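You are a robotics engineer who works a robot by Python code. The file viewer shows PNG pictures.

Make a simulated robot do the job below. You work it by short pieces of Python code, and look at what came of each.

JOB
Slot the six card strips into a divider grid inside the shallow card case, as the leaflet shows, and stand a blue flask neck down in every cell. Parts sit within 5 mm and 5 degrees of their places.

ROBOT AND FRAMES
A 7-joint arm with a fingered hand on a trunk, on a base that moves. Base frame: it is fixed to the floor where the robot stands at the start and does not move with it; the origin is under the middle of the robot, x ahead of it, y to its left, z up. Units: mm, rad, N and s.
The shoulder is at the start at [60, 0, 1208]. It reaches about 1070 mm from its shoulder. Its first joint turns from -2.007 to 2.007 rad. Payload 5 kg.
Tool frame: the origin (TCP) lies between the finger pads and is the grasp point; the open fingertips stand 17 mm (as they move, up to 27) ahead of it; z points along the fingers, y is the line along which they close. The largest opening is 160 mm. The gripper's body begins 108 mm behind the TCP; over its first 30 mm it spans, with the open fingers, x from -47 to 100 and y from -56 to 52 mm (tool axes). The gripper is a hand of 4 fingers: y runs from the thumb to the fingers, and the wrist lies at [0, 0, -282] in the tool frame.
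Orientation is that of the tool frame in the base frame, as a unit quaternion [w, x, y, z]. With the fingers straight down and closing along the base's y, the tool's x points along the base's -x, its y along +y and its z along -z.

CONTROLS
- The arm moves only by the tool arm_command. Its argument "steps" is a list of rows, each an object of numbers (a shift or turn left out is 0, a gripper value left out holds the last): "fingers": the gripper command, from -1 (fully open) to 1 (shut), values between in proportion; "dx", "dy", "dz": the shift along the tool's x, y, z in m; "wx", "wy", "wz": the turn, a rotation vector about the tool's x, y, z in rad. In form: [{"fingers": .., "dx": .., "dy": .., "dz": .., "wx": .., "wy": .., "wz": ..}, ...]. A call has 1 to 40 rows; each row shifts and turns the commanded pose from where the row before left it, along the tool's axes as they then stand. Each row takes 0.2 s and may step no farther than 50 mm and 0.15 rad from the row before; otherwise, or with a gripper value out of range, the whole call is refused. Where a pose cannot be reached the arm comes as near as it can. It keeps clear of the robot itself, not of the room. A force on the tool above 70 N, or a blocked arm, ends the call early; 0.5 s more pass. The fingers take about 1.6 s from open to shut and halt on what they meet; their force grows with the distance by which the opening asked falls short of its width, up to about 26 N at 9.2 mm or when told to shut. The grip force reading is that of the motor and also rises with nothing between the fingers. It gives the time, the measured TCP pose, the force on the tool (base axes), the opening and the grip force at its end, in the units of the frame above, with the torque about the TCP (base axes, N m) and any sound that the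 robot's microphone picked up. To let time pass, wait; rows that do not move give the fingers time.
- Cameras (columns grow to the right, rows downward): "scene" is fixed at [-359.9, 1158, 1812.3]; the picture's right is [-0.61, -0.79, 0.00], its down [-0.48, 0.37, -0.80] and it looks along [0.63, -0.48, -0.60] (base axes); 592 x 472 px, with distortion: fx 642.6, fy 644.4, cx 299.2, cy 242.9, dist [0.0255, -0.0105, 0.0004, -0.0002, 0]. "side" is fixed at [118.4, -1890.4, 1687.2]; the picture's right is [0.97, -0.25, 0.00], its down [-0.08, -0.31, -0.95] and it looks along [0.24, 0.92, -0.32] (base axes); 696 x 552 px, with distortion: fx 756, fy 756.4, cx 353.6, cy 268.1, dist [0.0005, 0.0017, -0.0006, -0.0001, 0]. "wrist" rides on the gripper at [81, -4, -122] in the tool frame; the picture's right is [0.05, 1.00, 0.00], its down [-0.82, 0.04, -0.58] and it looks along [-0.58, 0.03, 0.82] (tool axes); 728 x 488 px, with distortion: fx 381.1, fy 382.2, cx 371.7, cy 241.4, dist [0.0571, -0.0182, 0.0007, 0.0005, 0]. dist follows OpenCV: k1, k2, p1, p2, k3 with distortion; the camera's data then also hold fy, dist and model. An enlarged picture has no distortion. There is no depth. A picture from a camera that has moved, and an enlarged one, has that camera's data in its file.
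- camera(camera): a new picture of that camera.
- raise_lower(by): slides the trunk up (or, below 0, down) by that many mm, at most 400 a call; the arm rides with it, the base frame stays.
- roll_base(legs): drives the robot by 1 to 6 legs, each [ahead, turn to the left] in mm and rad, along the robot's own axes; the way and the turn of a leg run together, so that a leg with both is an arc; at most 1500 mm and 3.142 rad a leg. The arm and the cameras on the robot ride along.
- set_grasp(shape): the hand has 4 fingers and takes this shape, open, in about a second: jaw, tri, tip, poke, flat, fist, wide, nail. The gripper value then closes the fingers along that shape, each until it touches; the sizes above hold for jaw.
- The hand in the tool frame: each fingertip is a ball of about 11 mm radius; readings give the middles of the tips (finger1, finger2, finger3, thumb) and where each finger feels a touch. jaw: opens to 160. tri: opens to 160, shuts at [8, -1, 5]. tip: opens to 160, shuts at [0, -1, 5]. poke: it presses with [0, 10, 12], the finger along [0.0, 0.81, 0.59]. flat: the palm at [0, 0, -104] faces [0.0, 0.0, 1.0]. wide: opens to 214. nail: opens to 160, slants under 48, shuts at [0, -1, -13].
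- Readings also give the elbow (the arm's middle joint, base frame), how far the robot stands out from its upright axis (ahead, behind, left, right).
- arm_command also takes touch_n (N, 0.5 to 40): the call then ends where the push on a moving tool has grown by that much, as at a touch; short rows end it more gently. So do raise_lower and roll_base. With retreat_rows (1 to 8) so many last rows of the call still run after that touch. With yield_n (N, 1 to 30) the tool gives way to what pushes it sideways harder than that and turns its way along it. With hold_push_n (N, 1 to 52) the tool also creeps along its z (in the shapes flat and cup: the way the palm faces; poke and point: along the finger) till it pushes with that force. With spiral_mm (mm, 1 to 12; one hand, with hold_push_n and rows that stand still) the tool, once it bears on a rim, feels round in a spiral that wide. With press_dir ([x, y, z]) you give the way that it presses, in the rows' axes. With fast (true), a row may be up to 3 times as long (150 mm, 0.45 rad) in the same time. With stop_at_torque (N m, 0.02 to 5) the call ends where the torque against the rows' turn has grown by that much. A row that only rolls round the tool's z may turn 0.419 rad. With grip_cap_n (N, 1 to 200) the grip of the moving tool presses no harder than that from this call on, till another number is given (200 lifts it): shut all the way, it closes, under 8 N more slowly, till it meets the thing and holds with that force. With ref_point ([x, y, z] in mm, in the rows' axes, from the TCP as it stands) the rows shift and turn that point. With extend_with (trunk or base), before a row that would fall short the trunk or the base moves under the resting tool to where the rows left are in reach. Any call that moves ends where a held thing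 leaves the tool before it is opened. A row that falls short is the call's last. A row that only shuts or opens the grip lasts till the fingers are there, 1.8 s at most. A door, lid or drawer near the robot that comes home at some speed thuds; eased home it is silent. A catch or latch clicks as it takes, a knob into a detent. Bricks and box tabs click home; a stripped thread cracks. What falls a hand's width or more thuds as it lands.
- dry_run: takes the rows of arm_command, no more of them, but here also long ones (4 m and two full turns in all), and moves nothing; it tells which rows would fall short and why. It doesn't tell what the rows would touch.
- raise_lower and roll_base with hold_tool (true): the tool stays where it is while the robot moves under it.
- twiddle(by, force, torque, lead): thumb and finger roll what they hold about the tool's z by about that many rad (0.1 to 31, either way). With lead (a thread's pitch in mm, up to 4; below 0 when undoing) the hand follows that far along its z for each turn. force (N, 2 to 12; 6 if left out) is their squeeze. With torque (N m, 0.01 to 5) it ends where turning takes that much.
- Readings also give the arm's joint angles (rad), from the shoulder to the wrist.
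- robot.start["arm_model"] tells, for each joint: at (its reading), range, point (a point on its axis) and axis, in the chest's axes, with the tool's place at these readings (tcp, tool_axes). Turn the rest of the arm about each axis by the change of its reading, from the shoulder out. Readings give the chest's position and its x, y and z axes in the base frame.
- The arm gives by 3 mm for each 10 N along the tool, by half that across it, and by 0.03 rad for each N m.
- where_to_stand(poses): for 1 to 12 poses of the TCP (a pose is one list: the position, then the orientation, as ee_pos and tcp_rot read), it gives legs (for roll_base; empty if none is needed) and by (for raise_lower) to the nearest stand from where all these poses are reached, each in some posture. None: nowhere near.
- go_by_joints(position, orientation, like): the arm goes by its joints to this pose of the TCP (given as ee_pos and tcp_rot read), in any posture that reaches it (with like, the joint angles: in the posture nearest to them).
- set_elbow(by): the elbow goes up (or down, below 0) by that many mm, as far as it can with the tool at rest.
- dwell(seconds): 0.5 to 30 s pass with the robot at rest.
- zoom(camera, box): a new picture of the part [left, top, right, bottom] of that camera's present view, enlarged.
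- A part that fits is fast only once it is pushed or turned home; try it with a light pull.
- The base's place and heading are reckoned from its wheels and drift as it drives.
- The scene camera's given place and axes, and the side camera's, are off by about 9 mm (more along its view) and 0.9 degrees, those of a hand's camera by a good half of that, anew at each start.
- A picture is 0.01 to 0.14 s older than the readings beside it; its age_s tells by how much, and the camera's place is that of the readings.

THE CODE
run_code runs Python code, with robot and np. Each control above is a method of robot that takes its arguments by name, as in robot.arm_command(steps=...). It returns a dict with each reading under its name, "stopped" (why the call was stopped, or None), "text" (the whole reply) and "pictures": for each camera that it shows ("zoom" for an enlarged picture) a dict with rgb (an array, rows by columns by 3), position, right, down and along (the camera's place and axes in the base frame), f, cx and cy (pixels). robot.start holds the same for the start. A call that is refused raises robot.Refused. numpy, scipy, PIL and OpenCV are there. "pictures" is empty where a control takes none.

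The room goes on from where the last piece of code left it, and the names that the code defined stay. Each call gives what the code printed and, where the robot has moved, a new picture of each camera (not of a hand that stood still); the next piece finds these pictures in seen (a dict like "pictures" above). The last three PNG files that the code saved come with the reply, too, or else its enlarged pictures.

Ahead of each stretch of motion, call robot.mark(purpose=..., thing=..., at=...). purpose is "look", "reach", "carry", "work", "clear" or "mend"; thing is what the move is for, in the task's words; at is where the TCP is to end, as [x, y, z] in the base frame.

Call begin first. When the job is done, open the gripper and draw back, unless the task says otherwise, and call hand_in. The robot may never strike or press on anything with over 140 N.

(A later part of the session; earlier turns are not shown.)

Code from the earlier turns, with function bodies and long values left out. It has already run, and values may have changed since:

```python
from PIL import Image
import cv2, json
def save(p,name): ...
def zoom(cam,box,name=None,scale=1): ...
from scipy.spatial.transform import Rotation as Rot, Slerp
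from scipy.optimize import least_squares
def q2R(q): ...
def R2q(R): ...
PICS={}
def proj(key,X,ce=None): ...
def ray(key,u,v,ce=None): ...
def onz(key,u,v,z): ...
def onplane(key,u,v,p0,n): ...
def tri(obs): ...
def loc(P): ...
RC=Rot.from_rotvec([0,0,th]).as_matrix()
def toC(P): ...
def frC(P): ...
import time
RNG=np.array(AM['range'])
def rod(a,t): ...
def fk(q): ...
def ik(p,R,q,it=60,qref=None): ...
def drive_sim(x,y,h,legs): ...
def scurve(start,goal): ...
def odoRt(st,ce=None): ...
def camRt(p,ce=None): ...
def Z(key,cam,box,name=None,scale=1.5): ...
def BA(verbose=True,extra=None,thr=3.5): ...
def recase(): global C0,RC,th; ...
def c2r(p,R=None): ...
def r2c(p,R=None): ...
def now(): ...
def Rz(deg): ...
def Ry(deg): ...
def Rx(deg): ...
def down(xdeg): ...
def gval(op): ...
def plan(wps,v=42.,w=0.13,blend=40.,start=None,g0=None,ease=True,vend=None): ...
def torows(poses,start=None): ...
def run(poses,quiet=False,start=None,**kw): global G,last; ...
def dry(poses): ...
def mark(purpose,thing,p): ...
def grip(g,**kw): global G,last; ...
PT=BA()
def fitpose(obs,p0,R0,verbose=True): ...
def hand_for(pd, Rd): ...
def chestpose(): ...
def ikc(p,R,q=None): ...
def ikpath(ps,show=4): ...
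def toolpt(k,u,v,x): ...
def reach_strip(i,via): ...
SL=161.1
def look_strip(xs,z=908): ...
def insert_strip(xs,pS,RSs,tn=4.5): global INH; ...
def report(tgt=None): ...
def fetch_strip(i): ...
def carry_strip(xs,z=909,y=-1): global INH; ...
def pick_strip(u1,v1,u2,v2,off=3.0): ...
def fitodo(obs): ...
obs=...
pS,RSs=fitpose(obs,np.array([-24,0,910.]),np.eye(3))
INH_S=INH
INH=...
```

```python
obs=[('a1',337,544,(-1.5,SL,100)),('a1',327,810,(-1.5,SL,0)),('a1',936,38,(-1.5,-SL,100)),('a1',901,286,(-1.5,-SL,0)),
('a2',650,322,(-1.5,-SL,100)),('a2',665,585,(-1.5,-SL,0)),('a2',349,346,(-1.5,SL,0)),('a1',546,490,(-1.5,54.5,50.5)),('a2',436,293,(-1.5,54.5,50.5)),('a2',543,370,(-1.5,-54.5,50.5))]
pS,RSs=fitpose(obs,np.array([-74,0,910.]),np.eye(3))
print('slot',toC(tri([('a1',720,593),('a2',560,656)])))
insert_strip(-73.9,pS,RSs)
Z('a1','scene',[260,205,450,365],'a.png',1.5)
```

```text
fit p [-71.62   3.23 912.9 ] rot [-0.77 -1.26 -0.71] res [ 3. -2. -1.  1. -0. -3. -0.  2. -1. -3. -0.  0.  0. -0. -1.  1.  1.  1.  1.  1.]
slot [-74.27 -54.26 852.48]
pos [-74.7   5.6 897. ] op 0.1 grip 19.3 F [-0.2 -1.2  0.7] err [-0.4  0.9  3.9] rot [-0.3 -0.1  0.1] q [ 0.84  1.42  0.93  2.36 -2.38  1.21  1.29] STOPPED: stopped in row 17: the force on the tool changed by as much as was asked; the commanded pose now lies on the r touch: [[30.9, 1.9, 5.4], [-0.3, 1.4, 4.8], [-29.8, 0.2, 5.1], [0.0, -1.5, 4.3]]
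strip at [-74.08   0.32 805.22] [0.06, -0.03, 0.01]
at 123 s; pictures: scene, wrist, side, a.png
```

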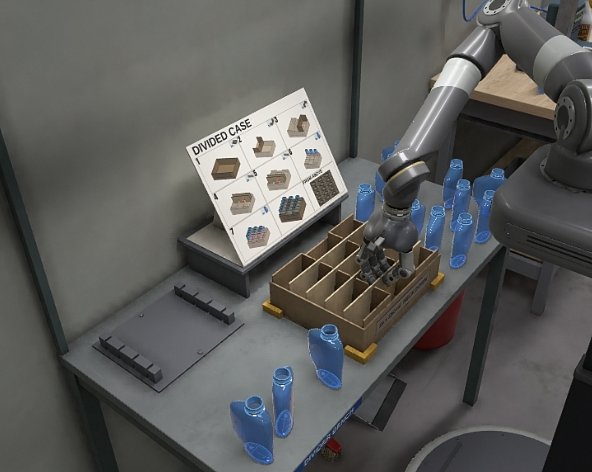

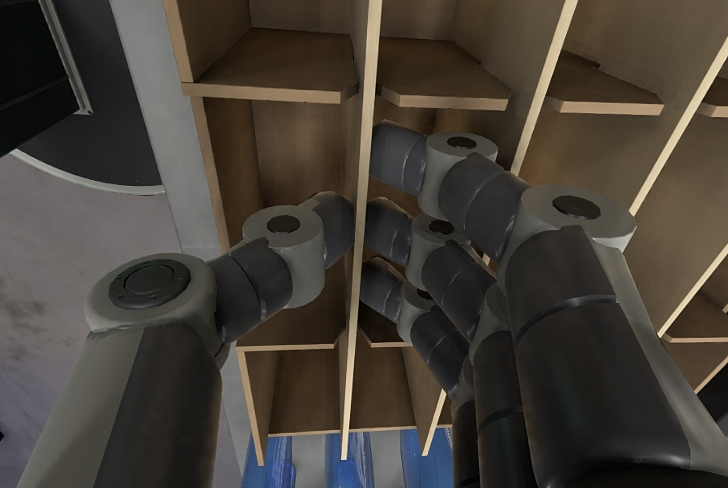

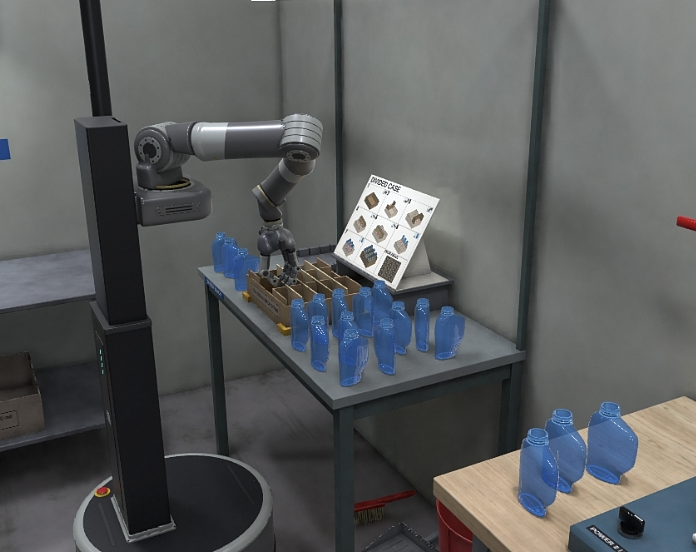

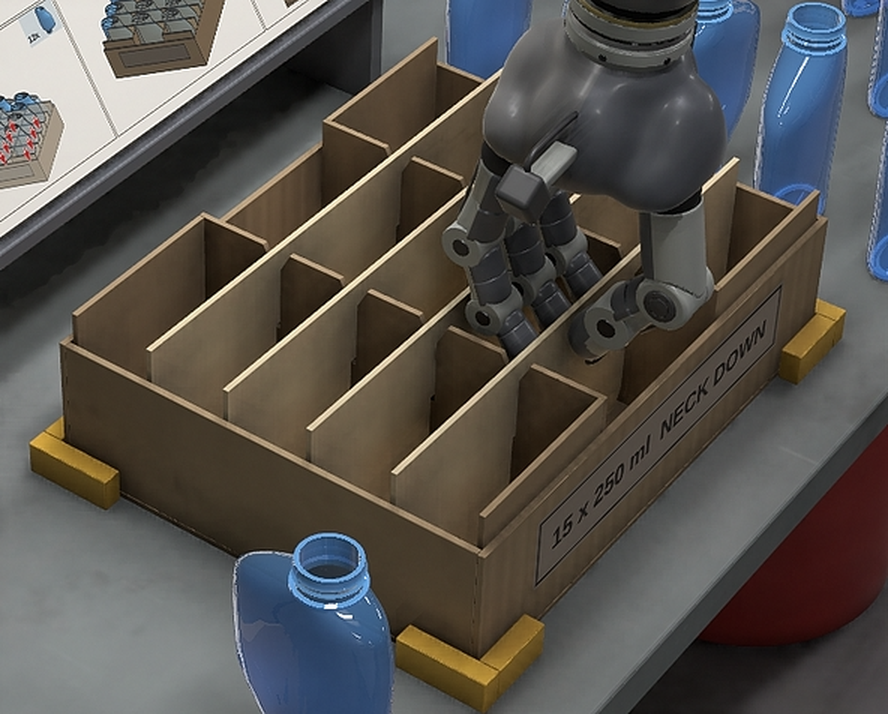

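```python
for (u,v),x in zip([(152,351),(229,391),(313,431),(398,474)],[73,23.5,-26,-75.4]): print(toC(onplane('a1',u,v,frC([0,161,0]),RC[:,1])),x)
p,R=now()
mark('clear','flat card strip',p+[0,0,110])
grip(gval(14))
run(plan([(p+[-2,0,50],None,gval(16),20),(p+[10,0,110],None,gval(70))],g0=gval(14),v=34))
last=robot.set_grasp(shape='tip'); G=-1.0; report(); print(last['fingertips'])
Z('h7','side',[215,130,331,265],'a.png',1.5)
Z('h8','scene',[320,110,460,260],'b.png',1.5)
```

```text
[ 72.7  161.   904.97] 73
[ 24.25 161.   903.78] 23.5
[-26.77 161.   904.81] -26
[-76.53 161.   904.26] -75.4
pos [-74.7   5.6 896.8] op 14.4 grip 0.1 F [-0.1  0.2  0.7] q [ 0.84  1.42  0.93  2.36 -2.38  1.21  1.29]
pos [ -66.3    3.8 1005.8] op 67.9 grip 0.2 F [ 0.1 -0.   0.6] err [-1.6 -1.8 -1.2] rot [-0.  -0.2 -0. ] q [ 0.94  1.22  1.2   2.45 -2.08  1.26  1.15]
pos [ -66.3    3.9 1005.5] op 158.2 grip 0.1 F [0.6 0.6 1.2] q [ 0.94  1.22  1.2   2.45 -2.08  1.26  1.15]
[[29.7, 117.1, -9.1], [0.6, 90.2, 5.4], [-30.3, 116.6, -8.8], [0.3, -89.4, 4.5]]
at 127 s; pictures: scene, wrist, side, a.png, b.png
```

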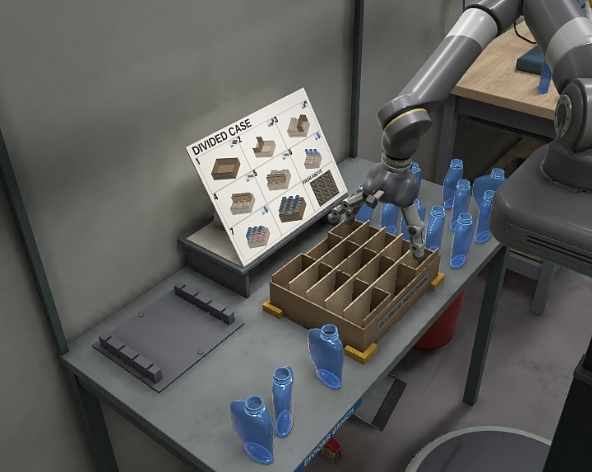

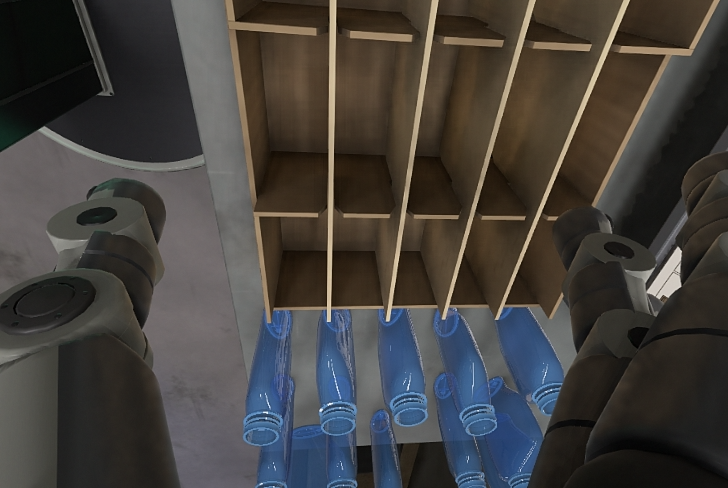

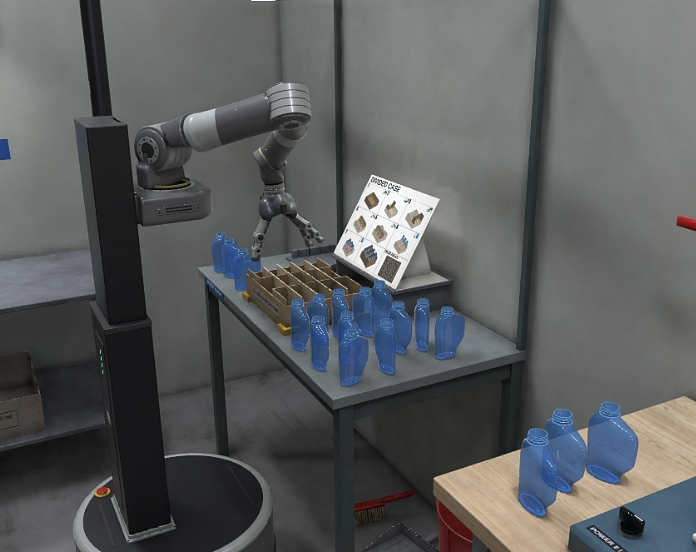

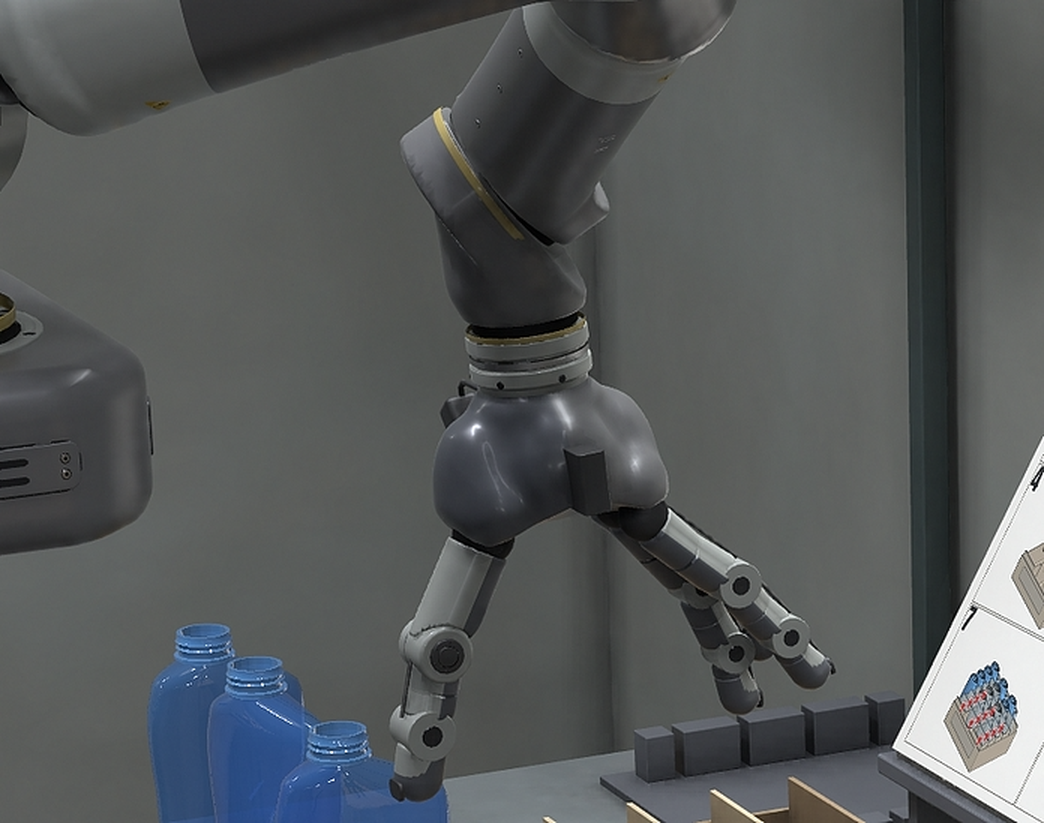

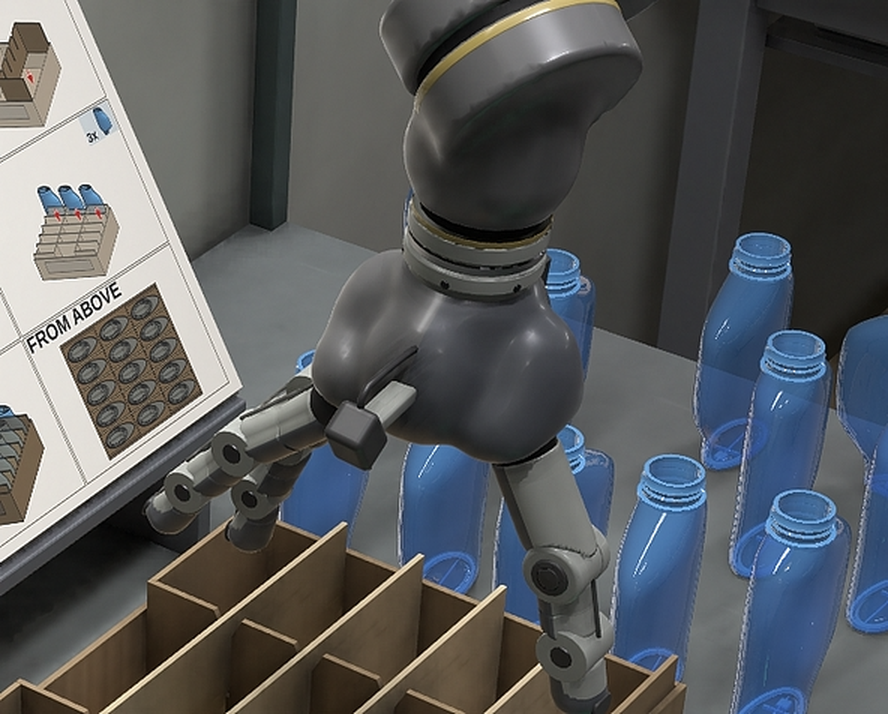

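```python
from scipy.ndimage import map_coordinates, gaussian_filter
PROF=np.array([[0,-32.3,32,16],[2.5,-33.7,33.3,17.2],[10,-34,34,17.5],[20,-34.4,37.4,18],[32.5,-35,47.2,19.2],[45,-35.8,54.7,20.2],[57,-36.4,56.6,20.6],[69,-36.8,57.4,20.7],[94,-36.5,57.2,20.4],[103,-35.7,54.4,20],[109.5,-34.5,46.8,19.4],[116.5,-31.3,34.8,18.3],[121.5,-24,23,16.8],[123.5,-16,16,16],[124,-18,18,18],[126,-18,18,18],[126.5,-16,16,16],[140,-16,16,16]],float)
def flaskmesh(na=48):
    a=np.linspace(0,2*np.pi,na,endpoint=False)
    return np.array([np.c_[(lo+hi)/2+(hi-lo)/2*np.cos(a),t*np.sin(a),np.full(na,z)] for z,lo,hi,t in PROF])
FM=flaskmesh()   # flask frame: x bulge, y = n face, z to the neck
def projraw(k,Pc):
    s=PICS[k]['scale']; return (proj(k,frC(Pc))+0.5)/s-0.5
def blue(k):
    p=PICS[k]
    if 'blue' not in p:
        im=p['rgb'].astype(float); p['blue']=gaussian_filter(np.clip((im[...,2]-im[...,0])/(im.sum(-1)/3+25)/0.45,0,1),0.7)
    return p['blue']
def silh(k,p,R,step=7):
    H,W=PICS[k]['rgb'].shape[:2]; uv=projraw(k,p+FM@R.T); S=3
    lo=np.floor(uv.reshape(-1,2).min(0))-3; hi=uv.reshape(-1,2).max(0)+3
    if (hi-lo).max()>2500: return None
    m=np.zeros((int((hi[1]-lo[1])*S)+1,int((hi[0]-lo[0])*S)+1),np.uint8)
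    for i in range(len(FM)-1):
        cv2.fillConvexPoly(m,cv2.convexHull(np.round((uv[i:i+2].reshape(-1,2)-lo)*S).astype(np.int32)),1)
    c=max(cv2.findContours(m,cv2.RETR_EXTERNAL,cv2.CHAIN_APPROX_NONE)[0],key=len)[:,0,:].astype(float)
    t=np.roll(c,-9,0)-np.roll(c,9,0); nrm=np.c_[-t[:,1],t[:,0]]; nrm/=np.linalg.norm(nrm,axis=1)[:,None]+1e-9
    idx=np.arange(0,len(c),step*S); c=c[idx]; nrm=nrm[idx]
    ins=map_coordinates(m,[(c+4*nrm)[:,1],(c+4*nrm)[:,0]],order=0).mean()
    if ins>0.5: nrm=-nrm
    c=c/S+lo
    dense=np.concatenate([FM[i]*(1-f)+FM[i+1]*f for i in range(len(FM)-1) for f in (0,.25,.5,.75)]+[FM[-1]])
    duv=projraw(k,p+dense@R.T)
    from scipy.spatial import cKDTree
    j=cKDTree(duv).query(c)[1]
    ok=(c[:,0]>2)&(c[:,0]<W-3)&(c[:,1]>2)&(c[:,1]<H-3)
    return c[ok],nrm[ok],dense[j][ok],duv[j][ok]
def fitflask(keys,p,R,dof='xyw',rng=(10,6,3,2),prior=None,verbose=True):
    p=np.array(p,float); p0=p.copy(); R0=R.copy()
    sel={'xyw':[0,1,5],'all':[0,1,2,3,4,5],'xyzw':[0,1,2,5]}[dof]
    for rg in rng:
        data=[]
        for k in keys:
            s=silh(k,p,R)
            if s is None or len(s[0])==0: continue
            c,nrm,X,uv0=s; Rc,tc=camRt(PICS[k]); mmpx=np.linalg.norm(frC(p+R@[0,0,70])-tc)/PICS[k]['f']
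            n=int(rg/mmpx)+2; ts=np.arange(-n-4,n+5)
            prof=map_coordinates(blue(k),[c[:,1,None]+nrm[:,1,None]*ts,c[:,0,None]+nrm[:,0,None]*ts],order=1,mode='nearest')
            for i in range(len(c)):
                f=prof[i]; cr=[j for j in range(3,len(ts)-4) if f[j]>=0.5>f[j+1] and f[j+3]<0.3 and f[j-3]>0.6]
                if cr:
                    j=min(cr,key=lambda j:abs(ts[j])); t=ts[j]+(f[j]-0.5)/(f[j]-f[j+1])
                    data.append((k,X[i],nrm[i],uv0[i]+nrm[i]*t,mmpx))
        if len(data)<10: print('fitflask: too few',len(data)); return p,R,None
        byk={k:[np.array(z) for z in zip(*[d[1:] for d in data if d[0]==k])] for k in keys if any(d[0]==k for d in data)}
        cen=p+R@[0,0,70]
        def pose(x):
            v=np.zeros(6); v[sel]=x[:len(sel)]; Q=Rot.from_rotvec(v[3:]).as_matrix(); return cen+v[:3]+Q@(p-cen),Q@R
        def f(x):
            pp,RR=pose(x); r=[((projraw(k,pp+X@RR.T)-tg)*nr).sum(1)*mp+x[-1] for k,(X,nr,tg,mp) in byk.items()]
            r.append([x[-1]*3])
            if prior is not None: r.append(prior(pp,RR))
            return np.concatenate(r)
        s=least_squares(f,np.zeros(len(sel)+1),x_scale=np.r_[np.array([1,1,1,.01,.01,.01])[sel],1],loss='cauchy',f_scale=max(0.5,rg/5))
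        p,R=pose(s.x)
    info=dict(n={k:len(v[0]) for k,v in byk.items()},med=round(float(np.median(np.abs(s.fun))),2),grow=round(float(s.x[-1]),2))
    if verbose: print('flask',p.round(1),'moved',(p-p0).round(1),np.degrees(Rot.from_matrix(R@R0.T).as_rotvec()).round(1),info)
    return p,R,info
def overlay(k,poses,name,scale=1.0):
    im=cv2.resize(PICS[k]['rgb'],None,fx=scale,fy=scale,interpolation=cv2.INTER_CUBIC)
    for p,R in poses:
        s=silh(k,p,R,4)
        if s is None: continue
        for c in s[0]: cv2.circle(im,tuple(np.round((c+0.5)*scale-0.5).astype(int).tolist()),1,(255,255,0),-1)
    Image.fromarray(im).save(name)
YAW=dict(a=-3.5,b=69,c=-81,d=-83,e=95,f=-85,g=90,h=-86,i=-92,j=-85,k=97,l=12,m=-10,n=-60,o=-2)
FL={}
for c in YAW:
    P=toC(PT['F'+c]); p0=np.array([P[0],P[1],800.1])
    keys=['f3','z8','w6'] if c in 'mno' else ['z6','z7','w3','w4','w1']
    print(c,end=' '); p,R,info=fitflask(keys,p0,Rz(YAW[c]),rng=(5,3,2)); FL[c]=(p,R)
overlay('z6',[FL[c] for c in 'abcdefghijkl'],'a.png',1.5)
```

```text
a flask [ 195.5 -515.8  800.1] moved [-0.4 -0.6  0. ] [0.  0.  4.2] {'n': {'z6': 27, 'z7': 52, 'w3': 61}, 'med': 0.59, 'grow': -0.2}
b flask [ 170.6 -432.8  800.1] moved [ 0.1 -0.1  0. ] [ 0.   0.  -0.3] {'n': {'z6': 21, 'z7': 43, 'w3': 51, 'w4': 25}, 'med': 0.87, 'grow': -0.24}
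c flask [  99.4 -418.3  800.1] moved [-0.3  0.8  0. ] [ 0.   0.  -2.5] {'n': {'z6': 29, 'z7': 26, 'w3': 52, 'w4': 28, 'w1': 5}, 'med': 0.48, 'grow': -0.54}
d flask [ 141.1 -244.   800.1] moved [ 0.5 -0.8  0. ] [0.  0.  3.3] {'n': {'z6': 36, 'z7': 15, 'w3': 26, 'w4': 54}, 'med': 0.93, 'grow': -0.09}
e flask [  74.5 -276.8  800.1] moved [-0.2 -1.5  0. ] [0.  0.  4.5] {'n': {'z6': 33, 'z7': 17, 'w3': 29, 'w4': 53}, 'med': 0.5, 'grow': -0.84}
f flask [   1.7 -251.   800.1] moved [0.3 0.7 0. ] [  0.   0. -10.] {'n': {'z6': 32, 'z7': 32, 'w3': 16, 'w4': 70}, 'med': 0.72, 'grow': -1.35}
g flask [ -66.1 -261.2  800.1] moved [-0.8  0.5  0. ] [ 0.   0.  11.7] {'n': {'z6': 41, 'z7': 31}, 'med': 0.74, 'grow': -0.92}
h flask [-134.8 -271.   800.1] moved [-0.   0.1  0. ] [ 0.   0.  -0.5] {'n': {'z6': 42, 'z7': 37, 'w1': 39}, 'med': 0.6, 'grow': -1.1}
i flask [-137.9 -409.8  800.1] moved [ 0.6 -1.4  0. ] [0.  0.  2.2] {'n': {'z6': 29, 'z7': 32, 'w1': 38}, 'med': 0.66, 'grow': -0.8}
j flask [ -56.4 -419.6  800.1] moved [ 0.3 -1.6  0. ] [0.  0.  7.4] {'n': {'z6': 25, 'z7': 11, 'w1': 39}, 'med': 0.59, 'grow': -0.66}
k flask [  10.6 -511.5  800.1] moved [-0.2 -1.   0. ] [ 0.   0.  -4.5] {'n': {'z6': 34, 'z7': 26, 'w3': 47, 'w1': 37}, 'med': 0.82, 'grow': -0.98}
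l flask [-103.5 -528.6  800.1] moved [-0.6  0.1  0. ] [0.  0.  2.9] {'n': {'z6': 49, 'z7': 40, 'w1': 45}, 'med': 0.74, 'grow': 0.05}
m flask [-106.5  257.2  800.1] moved [-1.3  0.2  0. ] [ 0.   0.  -2.1] {'n': {'f3': 68, 'z8': 33, 'w6': 37}, 'med': 0.56, 'grow': -0.19}
n flask [-106.3  402.1  800.1] moved [-0.6 -1.1  0. ] [ 0.   0.  -6.2] {'n': {'f3': 44, 'z8': 15, 'w6': 62}, 'med': 0.76, 'grow': -0.05}
o flask [-109.4  483.1  800.1] moved [-0.2  0.8  0. ] [ 0.   0.  -0.7] {'n': {'f3': 64, 'z8': 40, 'w6': 10}, 'med': 0.41, 'grow': -0.06}
at 127 s; pictures: a.png
```

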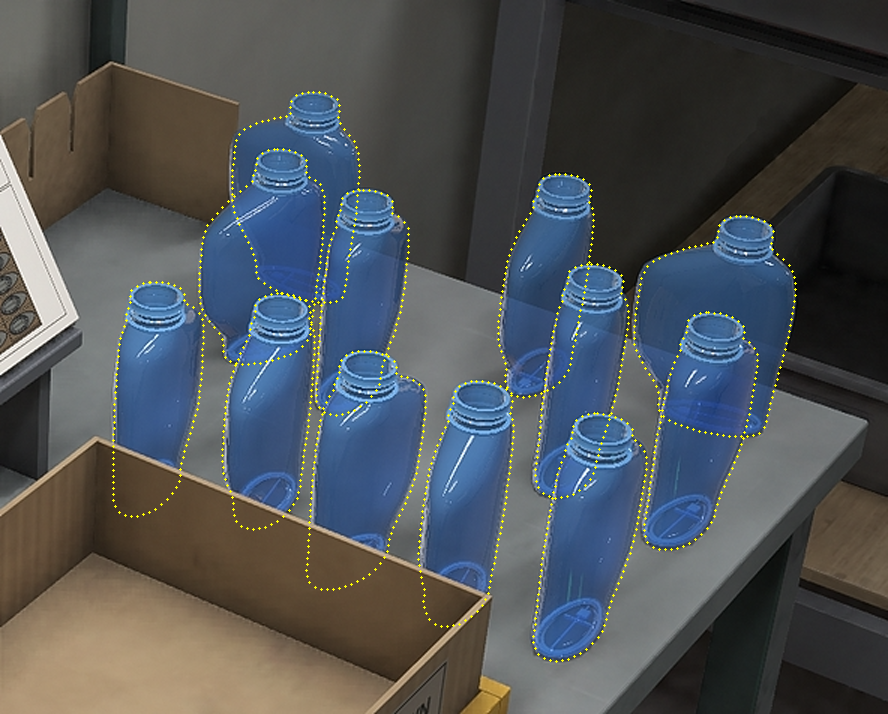

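```python
from scipy.spatial import cKDTree
def hand_spheres(op):
    I=lambda a:np.array([np.interp(op,[1,42,160],[v[i] for v in a]) for i in range(2)])
    S=[]
    def chain(x,pts,rs):
        for i in range(len(pts)):
            S.append([x,*pts[i],rs[i]])
            if i+1<len(pts):
                for f in (.33,.66): S.append([x,*(np.array(pts[i])*(1-f)+np.array(pts[i+1])*f),11.5])
    chain(0,[(10+op/2,5.8),I([(26,-13),(45,-18),(84,-19)]),I([(44,-49),(56,-57),(72,-60)]),(38,-100)],[11,13,14,14])
    chain(0,[(-10.5-op/2,4),I([(-27,-17.5),(-44,-21),(-86,-24)]),I([(-54,-49),(-65,-56),(-80,-62)]),(-40,-105)],[11.5,14.5,17,17])
    for x in (30,-30): chain(x,[(117,-9),(101,-28),(76,-59),(38,-100)],[11.5,14,14,14])
    S+=[[0,0,-138,54],[30,38,-114,18],[-30,38,-114,18],[0,-38,-122,24],[-58,0,-116,11],[-58,0,-142,11],[88,-4,-127,22],[60,-4,-128,9],[0,0,-190,38],[0,0,-235,52],[0,0,-282,68]]
    return np.array(S,float)
def sdbox(P,lo,hi):
    d=np.maximum(np.array(lo)-P,P-np.array(hi)); return np.linalg.norm(np.maximum(d,0),axis=1)+np.minimum(d.max(1),0)
FD=np.concatenate([FM[i,::2]*(1-f)+FM[i+1,::2]*f for i in range(len(FM)-1) for f in (0,.5)]+[FM[-1,::2],FM[0,::2]*0.6,FM[0,::2]*0.2]); FT=cKDTree(FD)
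def envd(P,skip=(),FLs=None):
    FLs=FL if FLs is None else FLs
    D={'table':sdbox(P,[-184,-590,760],[412,590,800]),'case':sdbox(P,[-130,-167,800],[130,167,904]),'brk':np.minimum.reduce([sdbox(P,[sx*118-25,sy*155-25,800],[sx*118+25,sy*155+25,820]) for sx in(1,-1) for sy in (1,-1)]),
       'rack':np.minimum.reduce([sdbox(P,[143,236,800],[367,504,806]),sdbox(P,[160,250,800],[347,272,836]),sdbox(P,[160,468,800],[347,490,836])]),'wall':417-P[:,0],
       'leaf':np.minimum(sdbox(P,[187,-247,800],[410,190,905]),np.maximum(sdbox(P,[192,-245,900],[400,181,1167]),((195+(P[:,2]-905)*0.577)-P[:,0])*0.866))}
    for c,(p,R) in FLs.items():
        if c in skip: continue
        Q=(P-p)@R; d=np.linalg.norm(Q-[10,0,70],axis=1)-85; m=d<90
        if m.any(): d[m]=FT.query(Q[m])[0]
        D[c]=d
    return {k:v for k,v in D.items() if k not in skip}
def check(ps,held=None,skip=(),fskip=(),q=None,chest=None,FLs=None,verbose=True,label=''):
    q=np.array(last['joint angles'] if q is None else q); pc,Rc=chestpose() if chest is None else chest
    worst={}; emax=0; mar=9; 
    for i,(p,R,g) in enumerate(ps):
        q,e=ik((p-pc)@Rc,Rc.T@R,q); emax=max(emax,e); m=np.minimum(q-RNG[:,0],RNG[:,1]-q)
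        if m.min()<mar: mar=m.min(); mj=int(m.argmin())+1
        S=hand_spheres(80*(1-g) if held is None else max(80*(1-g),held[2])); P=p+S[:,:3]@R.T
        pt=pc+fk(q)[3]@Rc.T; A=np.array([pt[3]*(1-f)+pt[5]*f for f in (0,.25,.5,.75)]+[(pt[1]+pt[3])/2]); 
        for nm,PP,rr,sk in [('hand',P,S[:,3],skip),('arm',A,np.array([70,60,55,55,60]),())]:
            for k,d in envd(PP,sk,FLs).items():
                v=(d-rr).min()
                if v<worst.get((nm,k),(1e9,))[0]: worst[(nm,k)]=(v,i)
        Pc=(np.r_[P,A[:4]]-pc)@Rc; v=(np.minimum(sdbox(Pc,[-60,-135,-185],[168,135,-90]),sdbox(Pc,[-10,-85,-90],[135,85,70]))-np.r_[S[:,3],70,60,55,55]).min()
        if v<worst.get(('hand','chest'),(1e9,))[0]: worst[('hand','chest')]=(v,i)
        if held is not None:
            PP=p+(held[0]+FD[::3]@held[1].T)@R.T
            for k,d in envd(PP,tuple(skip)+tuple(fskip),FLs).items():
                if d.min()<worst.get(('flask',k),(1e9,))[0]: worst[('flask',k)]=(d.min(),i)
    low=sorted([(round(float(v),1),a,b,i) for (a,b),(v,i) in worst.items()])
    if verbose: print(label,'n',len(ps),'ikerr %.3f'%emax,'margin %.2f j%d'%(mar,mj),'q',q.round(2),[l for l in low[:4] if l[0]<25])
    return q,emax,mar,low[0][0]
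PC=np.array([0,-0.3,5.0])
def neckpose(fp,fR,h=133.5):
    b=fR[:,0]; y=-b; z=np.array([0,0,-1.]); R=np.c_[np.cross(y,z),y,z]; return fp+fR@[0,0,h]-R@PC,R
def tipped(foot,psi,t):
    # flask whose foot edge stays at foot(x,y), tipped by t deg toward heading psi, n face up
    R=Rz(psi+90)@Rx(t); low=(FM.reshape(-1,3)@R.T)[:,2].min(); e=R@[0,-17,1]
    return np.array([foot[0]-e[0],foot[1]-e[1],800-low]),R
def footpose(fp,fR,tilt=45,roll=2.5,h=11,up=1.0):
    a=fR[:,2].copy(); a[2]=0; a/=np.linalg.norm(a); n=np.array([0,0,1.]); b=np.cross(n,a); s,c=np.sin(np.radians(tilt)),np.cos(np.radians(tilt))
    z=a*s-n*c; y=-b; R=np.c_[np.cross(y,z),y,z]
    Q=rod(a,np.radians(roll)); R=Q@R if (Q@y)[2]>0 else Q.T@R
    return fp+fR@[0,0,h]+[0,0,up]-R@PC,R
def cellpose(i,j,z=804.0):
    # i row 0=back..4=front, j column 0=right..2=left
    x=[99,49.7,0.3,-49.2,-99][i]; y=[-109,-0.3,108.6][j]
    return np.array([x,y+10.3,z+140]),np.array([[0,-1,0],[-1,0,0],[0,0,-1.]])
def inh(p,R,fp,fR): return (fp-p)@R,R.T@fR
def hf(I,fp,fR): R=fR@I[1].T; return fp-R@I[0],R
def arc(foot,psi,I,t0=40,t1=90,h1=10,n=9):
    out=[]
    for f in np.linspace(0,1,n+1)[1:]:
        f=0.5*f+0.5*np.sin(f*np.pi/2)
        fp,fR=tipped(foot,psi,t0+(t1-t0)*f); hp,hR=hf(I,fp,fR); c=hp+hR@PC
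        R=hf(I,*tipped(foot,psi,t0+(h1-t0)*f))[1]; out.append((c-R@PC,R,1.0))
    return out
fp,fR=FL['m']; np_,nR=neckpose(fp,fR); I=inh(np_,nR,fp,fR)
p,R=now()
ps1=plan([([-90,150,1030],down(190),gval(70),90),(np_+[0,0,65],nR,gval(52),25),(np_+[0,0,32],nR,gval(50))])
q,*_=check(ps1+[(np_,nR,gval(50))],label='reach')
foot=(5,325);psi=90
f0=tipped(foot,psi,40); h0=hf(I,f0[0]+[0,0,2],f0[1])
ps2=plan([(np_+[0,0,25],nR,1,20),(np.array([20,340,975.]),down(150),1,60),(h0[0]+[0,0,12],h0[1],1,10),h0+(1,)],start=(np_,nR),g0=1)
q,*_=check(ps2,held=I+(32,),skip='m',q=q,label='carry')
ps3=arc(foot,psi,I); q,*_=check([(a,b,gval(32)) for a,b,g in ps3],skip='m',q=q,label='arc')
lp,lR=tipped(foot,psi,90); gp,gR=footpose(lp,lR); print(lp,gp)
FL2=dict(FL); FL2['m']=(lp,lR)
ps4=plan([(ps3[-1][0]+[0,0,45],None,gval(52),25),(gp+[0,0,50],gR,gval(90),15),(gp,gR,gval(88))],start=ps3[-1][:2],g0=gval(50)); q,*_=check(ps4,q=q,FLs=FL2,label='regrasp')
I2=inh(gp,gR,lp,lR); cp,cR=cellpose(0,0); hv=hf(I2,cp+[0,0,110],cR)
ps5=plan([(gp+[0,0,30],None,1,20),(gp+[0,0,150],down(90),1,80),(np.array([60,120,1075.]),hf(I2,cp,Rz(-45)@cR)[1],1,80),(hv[0]+[0,0,15],hv[1],1,20),hv+(1,)],start=(gp,gR),g0=1)
q,*_=check(ps5,held=I2+(68,),skip='m',fskip=('table',),q=q,label='flip')
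q,*_=check([hf(I2,cp+[0,0,z],cR)+(gval(78),) for z in (80,40,0)],skip='m',q=q,label='insert')
```

```text
reach n 26 ikerr 0.000 margin 0.12 j4 q [ 0.08  1.26  0.99  2.08 -1.85  1.08 -1.32] [(4.7, 'hand', 'm', 25)]
carry n 27 ikerr 0.070 margin 0.05 j4 q [-1.    1.8   0.01  0.11 -1.18  2.27  0.19] [(2.0, 'flask', 'table', 26), (23.7, 'flask', 'n', 26)]
arc n 9 ikerr 1.724 margin 0.00 j4 q [-0.69  2.24 -0.4   0.03 -1.34  2.86 -0.87] [(-21.3, 'arm', 'n', 5), (-14.0, 'hand', 'o', 7), (-13.8, 'arm', 'm', 7), (8.9, 'hand', 'table', 8)]
[  5.  324.  820.7] [  5.15 331.46 825.25]
regrasp n 12 ikerr 2.361 margin 0.00 j4 q [ 0.06  2.32 -0.18  0.03 -1.29  2.86 -3.  ] [(-80.6, 'arm', 'case', 11), (-14.0, 'hand', 'o', 0), (4.0, 'hand', 'table', 11), (5.3, 'hand', 'n', 5)]
flip n 24 ikerr 2.348 margin 0.00 j4 q [-0.67  0.95 -0.82  2.46 -0.15 -1.17 -0.46] [(-58.9, 'arm', 'case', 0), (10.0, 'flask', 'case', 23), (12.1, 'hand', 'case', 0), (17.4, 'hand', 'table', 0)]
insert n 3 ikerr 0.000 margin 0.14 j4 q [-0.56  1.24 -0.63  2.31  0.12 -1.32 -0.48] [(6.2, 'hand', 'case', 2)]
at 127 s; pictures: none, as the robot has not moved
```

```python
print('rack',[toC(onz('t2',u,v,z)) for u,v,z in [(363,698,806),(798,346,806),(21,458,806)]])
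Z('t3','scene',[85,275,255,400],'a.png',1.2)
T0=25
def arc(foot,psi,I,t0=T0,t1=90,h1=5,n=9,st=1.12):
    out=[]; a=np.array([np.cos(np.radians(psi)),np.sin(np.radians(psi)),0])
    hp,hR=hf(I,*tipped(foot,psi,t0)); c0=hp+hR@PC
    for f in np.linspace(0,1,n+1)[1:]:
        f=0.5*f+0.5*(1-np.cos(f*np.pi))/2
        hp,hR=hf(I,*tipped(foot,psi,t0+(t1-t0)*f)); c=hp+hR@PC; c=c+a*((c-c0)@a)*(st-1)
        R=hf(I,*tipped(foot,psi,t0+(h1-t0)*f))[1]; out.append((c-R@PC,R,1.0))
    return out,a*((c-c0)@a)*(1-1/st)
def quick_lay(c,foot,psi,q,chest=None):
    fp,fR=FL[c]; np_,nR=neckpose(fp,fR); I=inh(np_,nR,fp,fR)
    h0=hf(I,*tipped(foot,psi,T0)); ps3,dr=arc(foot,psi,I,n=4)
    lp,lR=tipped(foot,psi,90); lp=lp+dr; gp,gR=footpose(lp,lR)
    r1=check([h0+(gval(32),)]+[(a,b,gval(50)) for a,b,g in ps3],skip=(c,'table'),q=q,verbose=False,chest=chest)
    r2=check([(gp+[0,0,60],gR,gval(90)),(gp,gR,gval(90))],skip=(c,'table'),q=r1[0],verbose=False,chest=chest)
    fl=min(d.min() for k,d in envd(lp+FD[::4]@lR.T,(c,'table')).items())
    return max(r1[1],r2[1]),min(r1[2],r2[2]),min(r1[3],r2[3],fl)
t=time.time(); res=[]
qs=np.array([0.1,1.4,1.1,1.8,-1.9,1.3,1.1])
for psi in (60,75,90,105,120):
    for fx in (-15,0,15,30,45):
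        for fy in (270,290,310,330):
            e,m,cl=quick_lay('m',(fx,fy),psi,qs)
            if e<1e-3: res.append((cl,round(m,2),psi,fx,fy))
print(sorted(res,reverse=True)[:10],time.time()-t)
```

```text
rack [array([144.12, 499.79, 806.  ]), array([144.54, 241.42, 806.  ]), array([364.19, 499.17, 806.  ])]
[(7.6, np.float64(0.08), 75, 0, 310), (6.4, np.float64(0.15), 75, 15, 310), (-1.8, np.float64(0.22), 75, 30, 310), (-2.0, np.float64(0.78), 90, 30, 310), (-2.0, np.float64(0.71), 105, 30, 310), (-2.0, np.float64(0.7), 105, 45, 310), (-2.0, np.float64(0.67), 90, 30, 330), (-2.0, np.float64(0.57), 90, 45, 330), (-2.3, np.float64(0.01), 75, -15, 310), (-2.8, np.float64(0.74), 90, 15, 310)] 4.3442702293396
at 127 s; pictures: a.png
```

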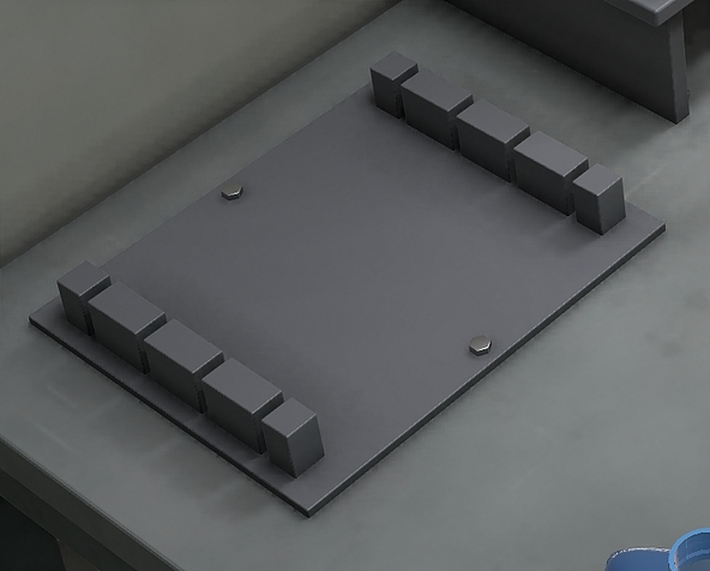

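```python
res=[]
for psi in (78,82,86):
    for fx in (5,10,15,20):
        for fy in (300,310,320):
            e,m,cl=quick_lay('m',(fx,fy),psi,qs)
            if e<1e-3: res.append((cl,round(float(m),2),psi,fx,fy))
print(sorted(res,reverse=True)[:8])
```

```text
[(1.4, 0.7, 86, 15, 310), (1.3, 0.33, 78, 20, 300), (1.3, 0.3, 78, 15, 300), (1.3, 0.27, 78, 10, 300), (1.3, 0.24, 78, 5, 300), (0.7, 0.23, 78, 5, 310), (-0.0, 0.43, 82, 5, 310), (-0.4, 0.55, 82, 20, 300)]
at 127 s; pictures: none, as the robot has not moved
```

```python
def show_lay(c,foot,psi,q,chest=None,roll=2.5):
    fp,fR=FL[c]; np_,nR=neckpose(fp,fR); I=inh(np_,nR,fp,fR)
    h0=hf(I,*tipped(foot,psi,T0)); ps3,dr=arc(foot,psi,I,n=4)
    lp,lR=tipped(foot,psi,90); lp=lp+dr; gp,gR=footpose(lp,lR,roll=roll)
    r1=check([h0+(gval(32),)]+[(a,b,gval(50)) for a,b,g in ps3],skip=(c,),q=q,chest=chest,label='lay')
    r2=check([(gp+[0,0,60],gR,gval(90)),(gp,gR,gval(90))],skip=(c,),q=r1[0],chest=chest,label='grasp')
for f_,ps_ in [((15,310),86),((30,310),90),((40,315),95),((35,305),85)]:
    print(f_,ps_); show_lay('m',f_,ps_,qs,roll=4)
```

```text
(15, 310) 86
lay n 5 ikerr 0.000 margin 0.82 j4 q [-0.47  1.72  1.06  0.87 -1.75  1.38  1.01] [(1.4, 'hand', 'o', 4), (4.3, 'hand', 'rack', 4), (8.9, 'hand', 'table', 4)]
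grasp n 2 ikerr 0.000 margin 0.64 j5 q [ 0.48  1.83  0.95  1.75 -2.22  0.3   1.58] [(5.3, 'hand', 'rack', 1), (7.1, 'hand', 'table', 1), (8.7, 'hand', 'case', 1)]
(30, 310) 90
lay n 5 ikerr 0.000 margin 0.81 j4 q [-0.48  1.72  1.05  0.85 -1.74  1.38  0.93] [(1.2, 'hand', 'rack', 4), (7.5, 'hand', 'o', 4), (8.9, 'hand', 'table', 4)]
grasp n 2 ikerr 0.000 margin 0.77 j4 q [ 0.46  1.82  0.96  1.68 -1.75  0.28  1.09] [(1.1, 'hand', 'rack', 1), (7.1, 'hand', 'table', 1), (8.1, 'hand', 'case', 1)]
(40, 315) 95
lay n 5 ikerr 0.000 margin 0.81 j4 q [-0.49  1.72  1.05  0.85 -1.75  1.38  0.85] [(6.5, 'hand', 'o', 4), (8.9, 'hand', 'table', 4), (9.0, 'hand', 'rack', 4)]
grasp n 2 ikerr 0.000 margin 0.80 j2 q [ 0.48  1.91  1.07  1.6  -1.54  0.45  0.65] [(1.1, 'hand', 'rack', 1), (7.1, 'hand', 'table', 1), (13.2, 'hand', 'case', 1)]
(35, 305) 85
lay n 5 ikerr 0.000 margin 0.73 j4 q [-0.48  1.73  1.05  0.78 -1.72  1.39  0.95] [(-12.2, 'hand', 'rack', 4), (8.9, 'hand', 'table', 4), (22.9, 'hand', 'o', 4)]
grasp n 2 ikerr 0.000 margin 0.73 j4 q [ 0.48  1.83  0.96  1.71 -2.11  0.28  1.49] [(1.1, 'hand', 'rack', 1), (3.9, 'hand', 'case', 1), (7.1, 'hand', 'table', 1)]
at 127 s; pictures: none, as the robot has not moved
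```

```python
for f_,ps_ in [((10,365),90),((15,380),92),((20,380),96),((15,360),95)]:
    print(f_,ps_); show_lay('o',f_,ps_,qs,roll=3.5)
```

```text
(10, 365) 90
lay n 5 ikerr 0.000 margin 0.48 j4 q [-0.69  1.78  1.06  0.54 -1.68  1.44  0.81] [(8.9, 'hand', 'table', 4), (21.2, 'hand', 'rack', 4)]
grasp n 2 ikerr 0.000 margin 0.79 j4 q [ 0.33  1.83  0.97  1.65 -2.01  0.27  1.43] [(3.0, 'hand', 'n', 1), (6.1, 'hand', 'table', 1), (7.6, 'hand', 'rack', 1), (15.8, 'hand', 'm', 1)]
(15, 380) 92
lay n 5 ikerr 0.004 margin 0.11 j4 q [-0.88  1.86  1.07  0.15 -1.61  1.52  0.56] [(8.9, 'hand', 'table', 4), (21.5, 'hand', 'rack', 4)]
grasp n 2 ikerr 3.775 margin 0.00 j2 q [-1.08  2.71 -2.48  1.79 -2.86  1.8  -0.16] [(-7.8, 'arm', 'table', 0), (2.9, 'hand', 'n', 1), (3.8, 'hand', 'rack', 1), (6.1, 'hand', 'table', 1)]
(20, 380) 96
lay n 5 ikerr 0.000 margin 0.35 j4 q [-0.76  1.8   1.06  0.42 -1.66  1.46  0.66] [(8.9, 'hand', 'table', 4), (24.8, 'hand', 'rack', 4)]
grasp n 2 ikerr 0.000 margin 0.81 j2 q [ 0.31  1.9   1.07  1.55 -1.59  0.4   0.83] [(1.0, 'hand', 'rack', 1), (6.1, 'hand', 'table', 1), (11.2, 'hand', 'n', 1)]
(15, 360) 95
lay n 5 ikerr 0.000 margin 0.62 j4 q [-0.64  1.76  1.06  0.67 -1.71  1.41  0.81] [(8.9, 'hand', 'table', 4)]
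grasp n 2 ikerr 0.000 margin 0.81 j2 q [ 0.37  1.89  1.05  1.6  -1.67  0.39  0.89] [(3.7, 'hand', 'rack', 1), (6.1, 'hand', 'table', 1), (15.5, 'hand', 'n', 0), (23.2, 'hand', 'm', 1)]
at 127 s; pictures: none, as the robot has not moved
```

```python
show_lay('o',(10,352),94,qs,roll=3.5)
cur='o'; fp,fR=FL[cur]; np_,nR=neckpose(fp,fR)
ps1=plan([([-85,260,1030],down(195),gval(70),100),(np_+[0,0,65],nR,gval(54),25),(np_+[0,0,32],nR,gval(52))])
q,*_=check(ps1+[(np_,nR,gval(50))],label='reach')
mark('reach','blue flask',np_)
run(ps1); print(last['fingertips'])
def wbox(P,half=150):
    # wrist zoom box round a case-frame point
    Z('w0_','wrist',[0,0,728,488]); uv=projraw('w0_',P); 
    return [max(0,min(728-2*half,uv[0]-half)),max(0,min(488-half*1.34,uv[1]-half*.67)),max(0,min(728-2*half,uv[0]-half))+2*half,max(0,min(488-half*1.34,uv[1]-half*.67))+half*1.34]
def snap(cam,key,P,half):
    if cam=='wrist': return Z(key,'wrist',[0,0,728,488])
    k0=cam+'_full'
    if k0 not in PICS: Z(k0,cam,[0,0,592,472] if cam=='scene' else [0,0,696,552])
    H,W=PICS[k0]['rgb'].shape[:2]; uv=projraw(k0,P); u=np.clip(uv[0],half,W-half); v=np.clip(uv[1],half*.8,H-half*.8)
    return Z(key,cam,[u-half,v-half*.8,u+half,v+half*.8])
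snap('wrist','w',fp,0); fw=fitflask(['w'],fp,fR,rng=(6,3,2))
overlay('w',[fw[:2]],'a.png',1.3)
```

```text
lay n 5 ikerr 0.000 margin 0.69 j4 q [-0.6   1.74  1.06  0.74 -1.73  1.4   0.86] [(8.9, 'hand', 'table', 4)]
grasp n 2 ikerr 0.000 margin 0.81 j4 q [ 0.38  1.87  1.02  1.64 -1.72  0.35  1.  ] [(6.1, 'hand', 'table', 1), (7.3, 'hand', 'rack', 1), (12.3, 'hand', 'n', 0), (13.8, 'hand', 'm', 1)]
reach n 28 ikerr 0.000 margin 0.12 j4 q [-0.41  1.43  1.06  1.44 -1.7   1.28 -1.69] [(4.7, 'hand', 'o', 27)]
pos [-107.1  484.2  971.6] op 52.3 grip 0.1 F [ 0.3 -0.1  0.5] err [2.6 1.1 1. ] rot [ 0.1  0.1 -0.1] q [-0.39  1.37  1.09  1.47 -1.67  1.32 -1.71]
[[29.7, 122.6, -11.7], [0.0, 36.3, 7.3], [-30.0, 124.8, -15.4], [0.1, -39.8, 3.9]]
flask [-106.5  488.2  800.1] moved [2.9 5.1 0. ] [0.  0.  6.2] {'n': {'w': 58}, 'med': 0.41, 'grow': -0.27}
at 133 s; pictures: scene, wrist, side, a.png
```

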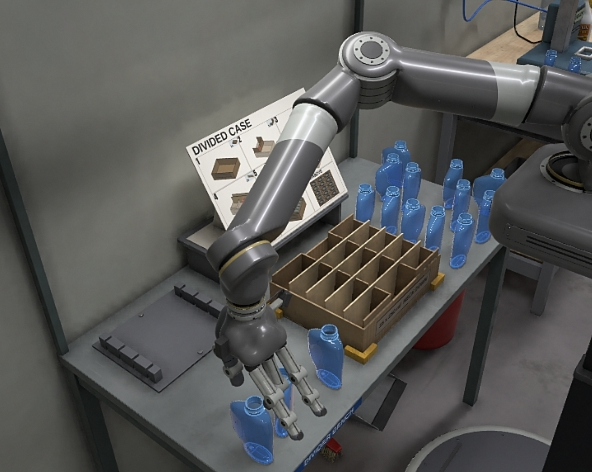

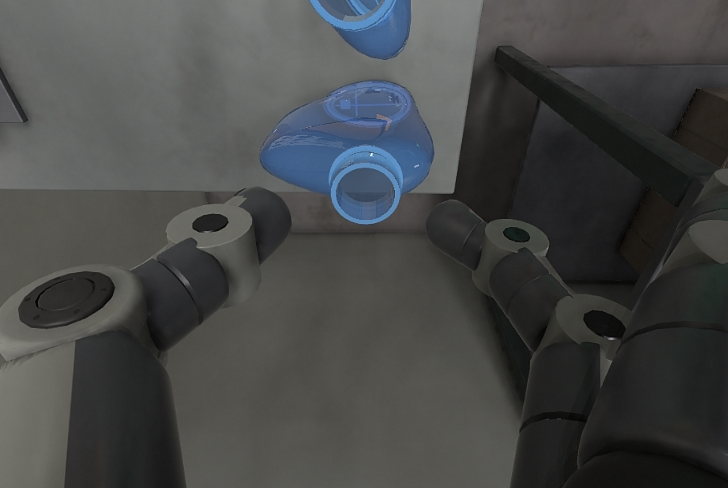

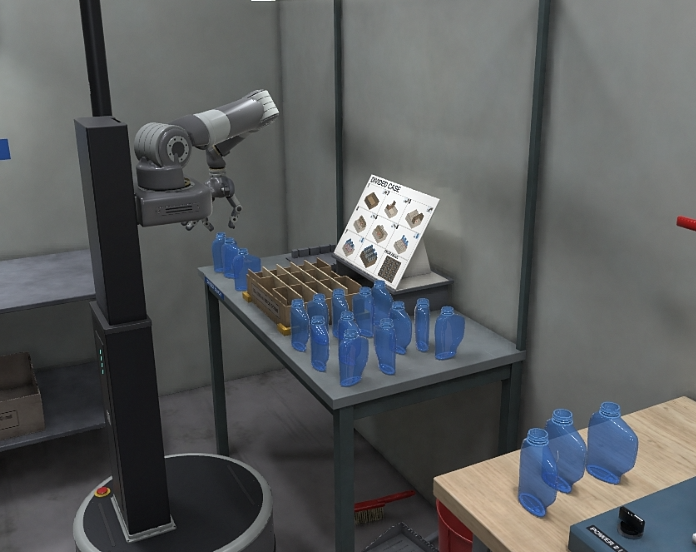

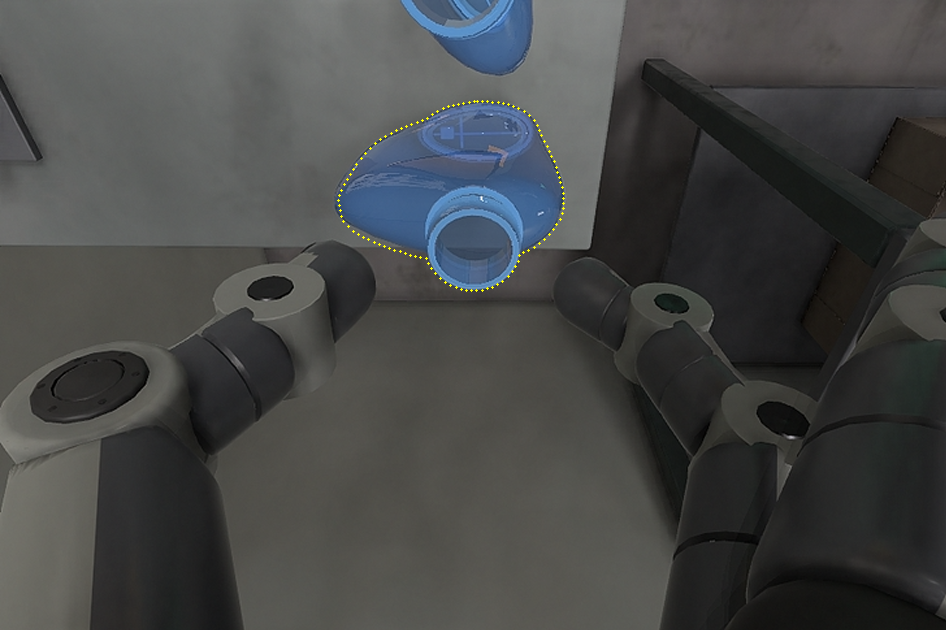

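```python
fitflask(['w'],fw[0],fR,dof='xyzw',rng=(4,3,2))
def ring(k,c,z=None,r=14.7):
    g=gaussian_filter(PICS[k]['rgb'].astype(float)[...,:2].sum(-1),0.6); a=np.linspace(0,2*np.pi,60,endpoint=False); C=np.c_[np.cos(a),np.sin(a),0*a]
    def sc(v):
        o=0
        for rr,w in ((r,1),(r-2.6,-0.7),(r+2.6,-0.3)):
            uv=projraw(k,v+C*rr); o+=w*np.minimum(map_coordinates(g,[uv[:,1],uv[:,0]],order=1,mode='nearest'),330).mean()
        return o
    best=np.array(c,float)
    for st,n,nz in ((1.5,5,2),(0.5,3,3),(0.2,2,2)):
        cand=[best+[i*st,j*st,(kz*st*1.5 if z is None else 0)] for i in range(-n,n+1) for j in range(-n,n+1) for kz in (range(-nz,nz+1) if z is None else [0])]
        s=[sc(v) for v in cand]; best=cand[int(np.argmax(s))]
    return best,max(s)
print(ring('w',fw[0]+[0,0,140]),ring('w',fw[0]+[0,0,140],z=1))
p,R=now()
snap('scene','s',p,50)
for t in last['fingertips']: print(proj('s',frC(p+R@t)).round(0),proj('w',frC(p+R@t)).round(0)/1.5)
Image.fromarray(PICS['s']['rgb']).resize((888,714),Image.LANCZOS).save('a.png')
```

```text
fitflask: too few 1
(array([-106.21,  490.59,  936.5 ]), np.float64(78.13620483572967)) (array([-106.31,  488.39,  940.1 ]), np.float64(75.96244293820249))
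[1037.  540.] [759.33 184.  ]
[586. 467.] [456.67 218.67]
[831. 738.] [676.   324.67]
[304. 258.] [258.67 213.33]
at 133 s; pictures: a.png
```

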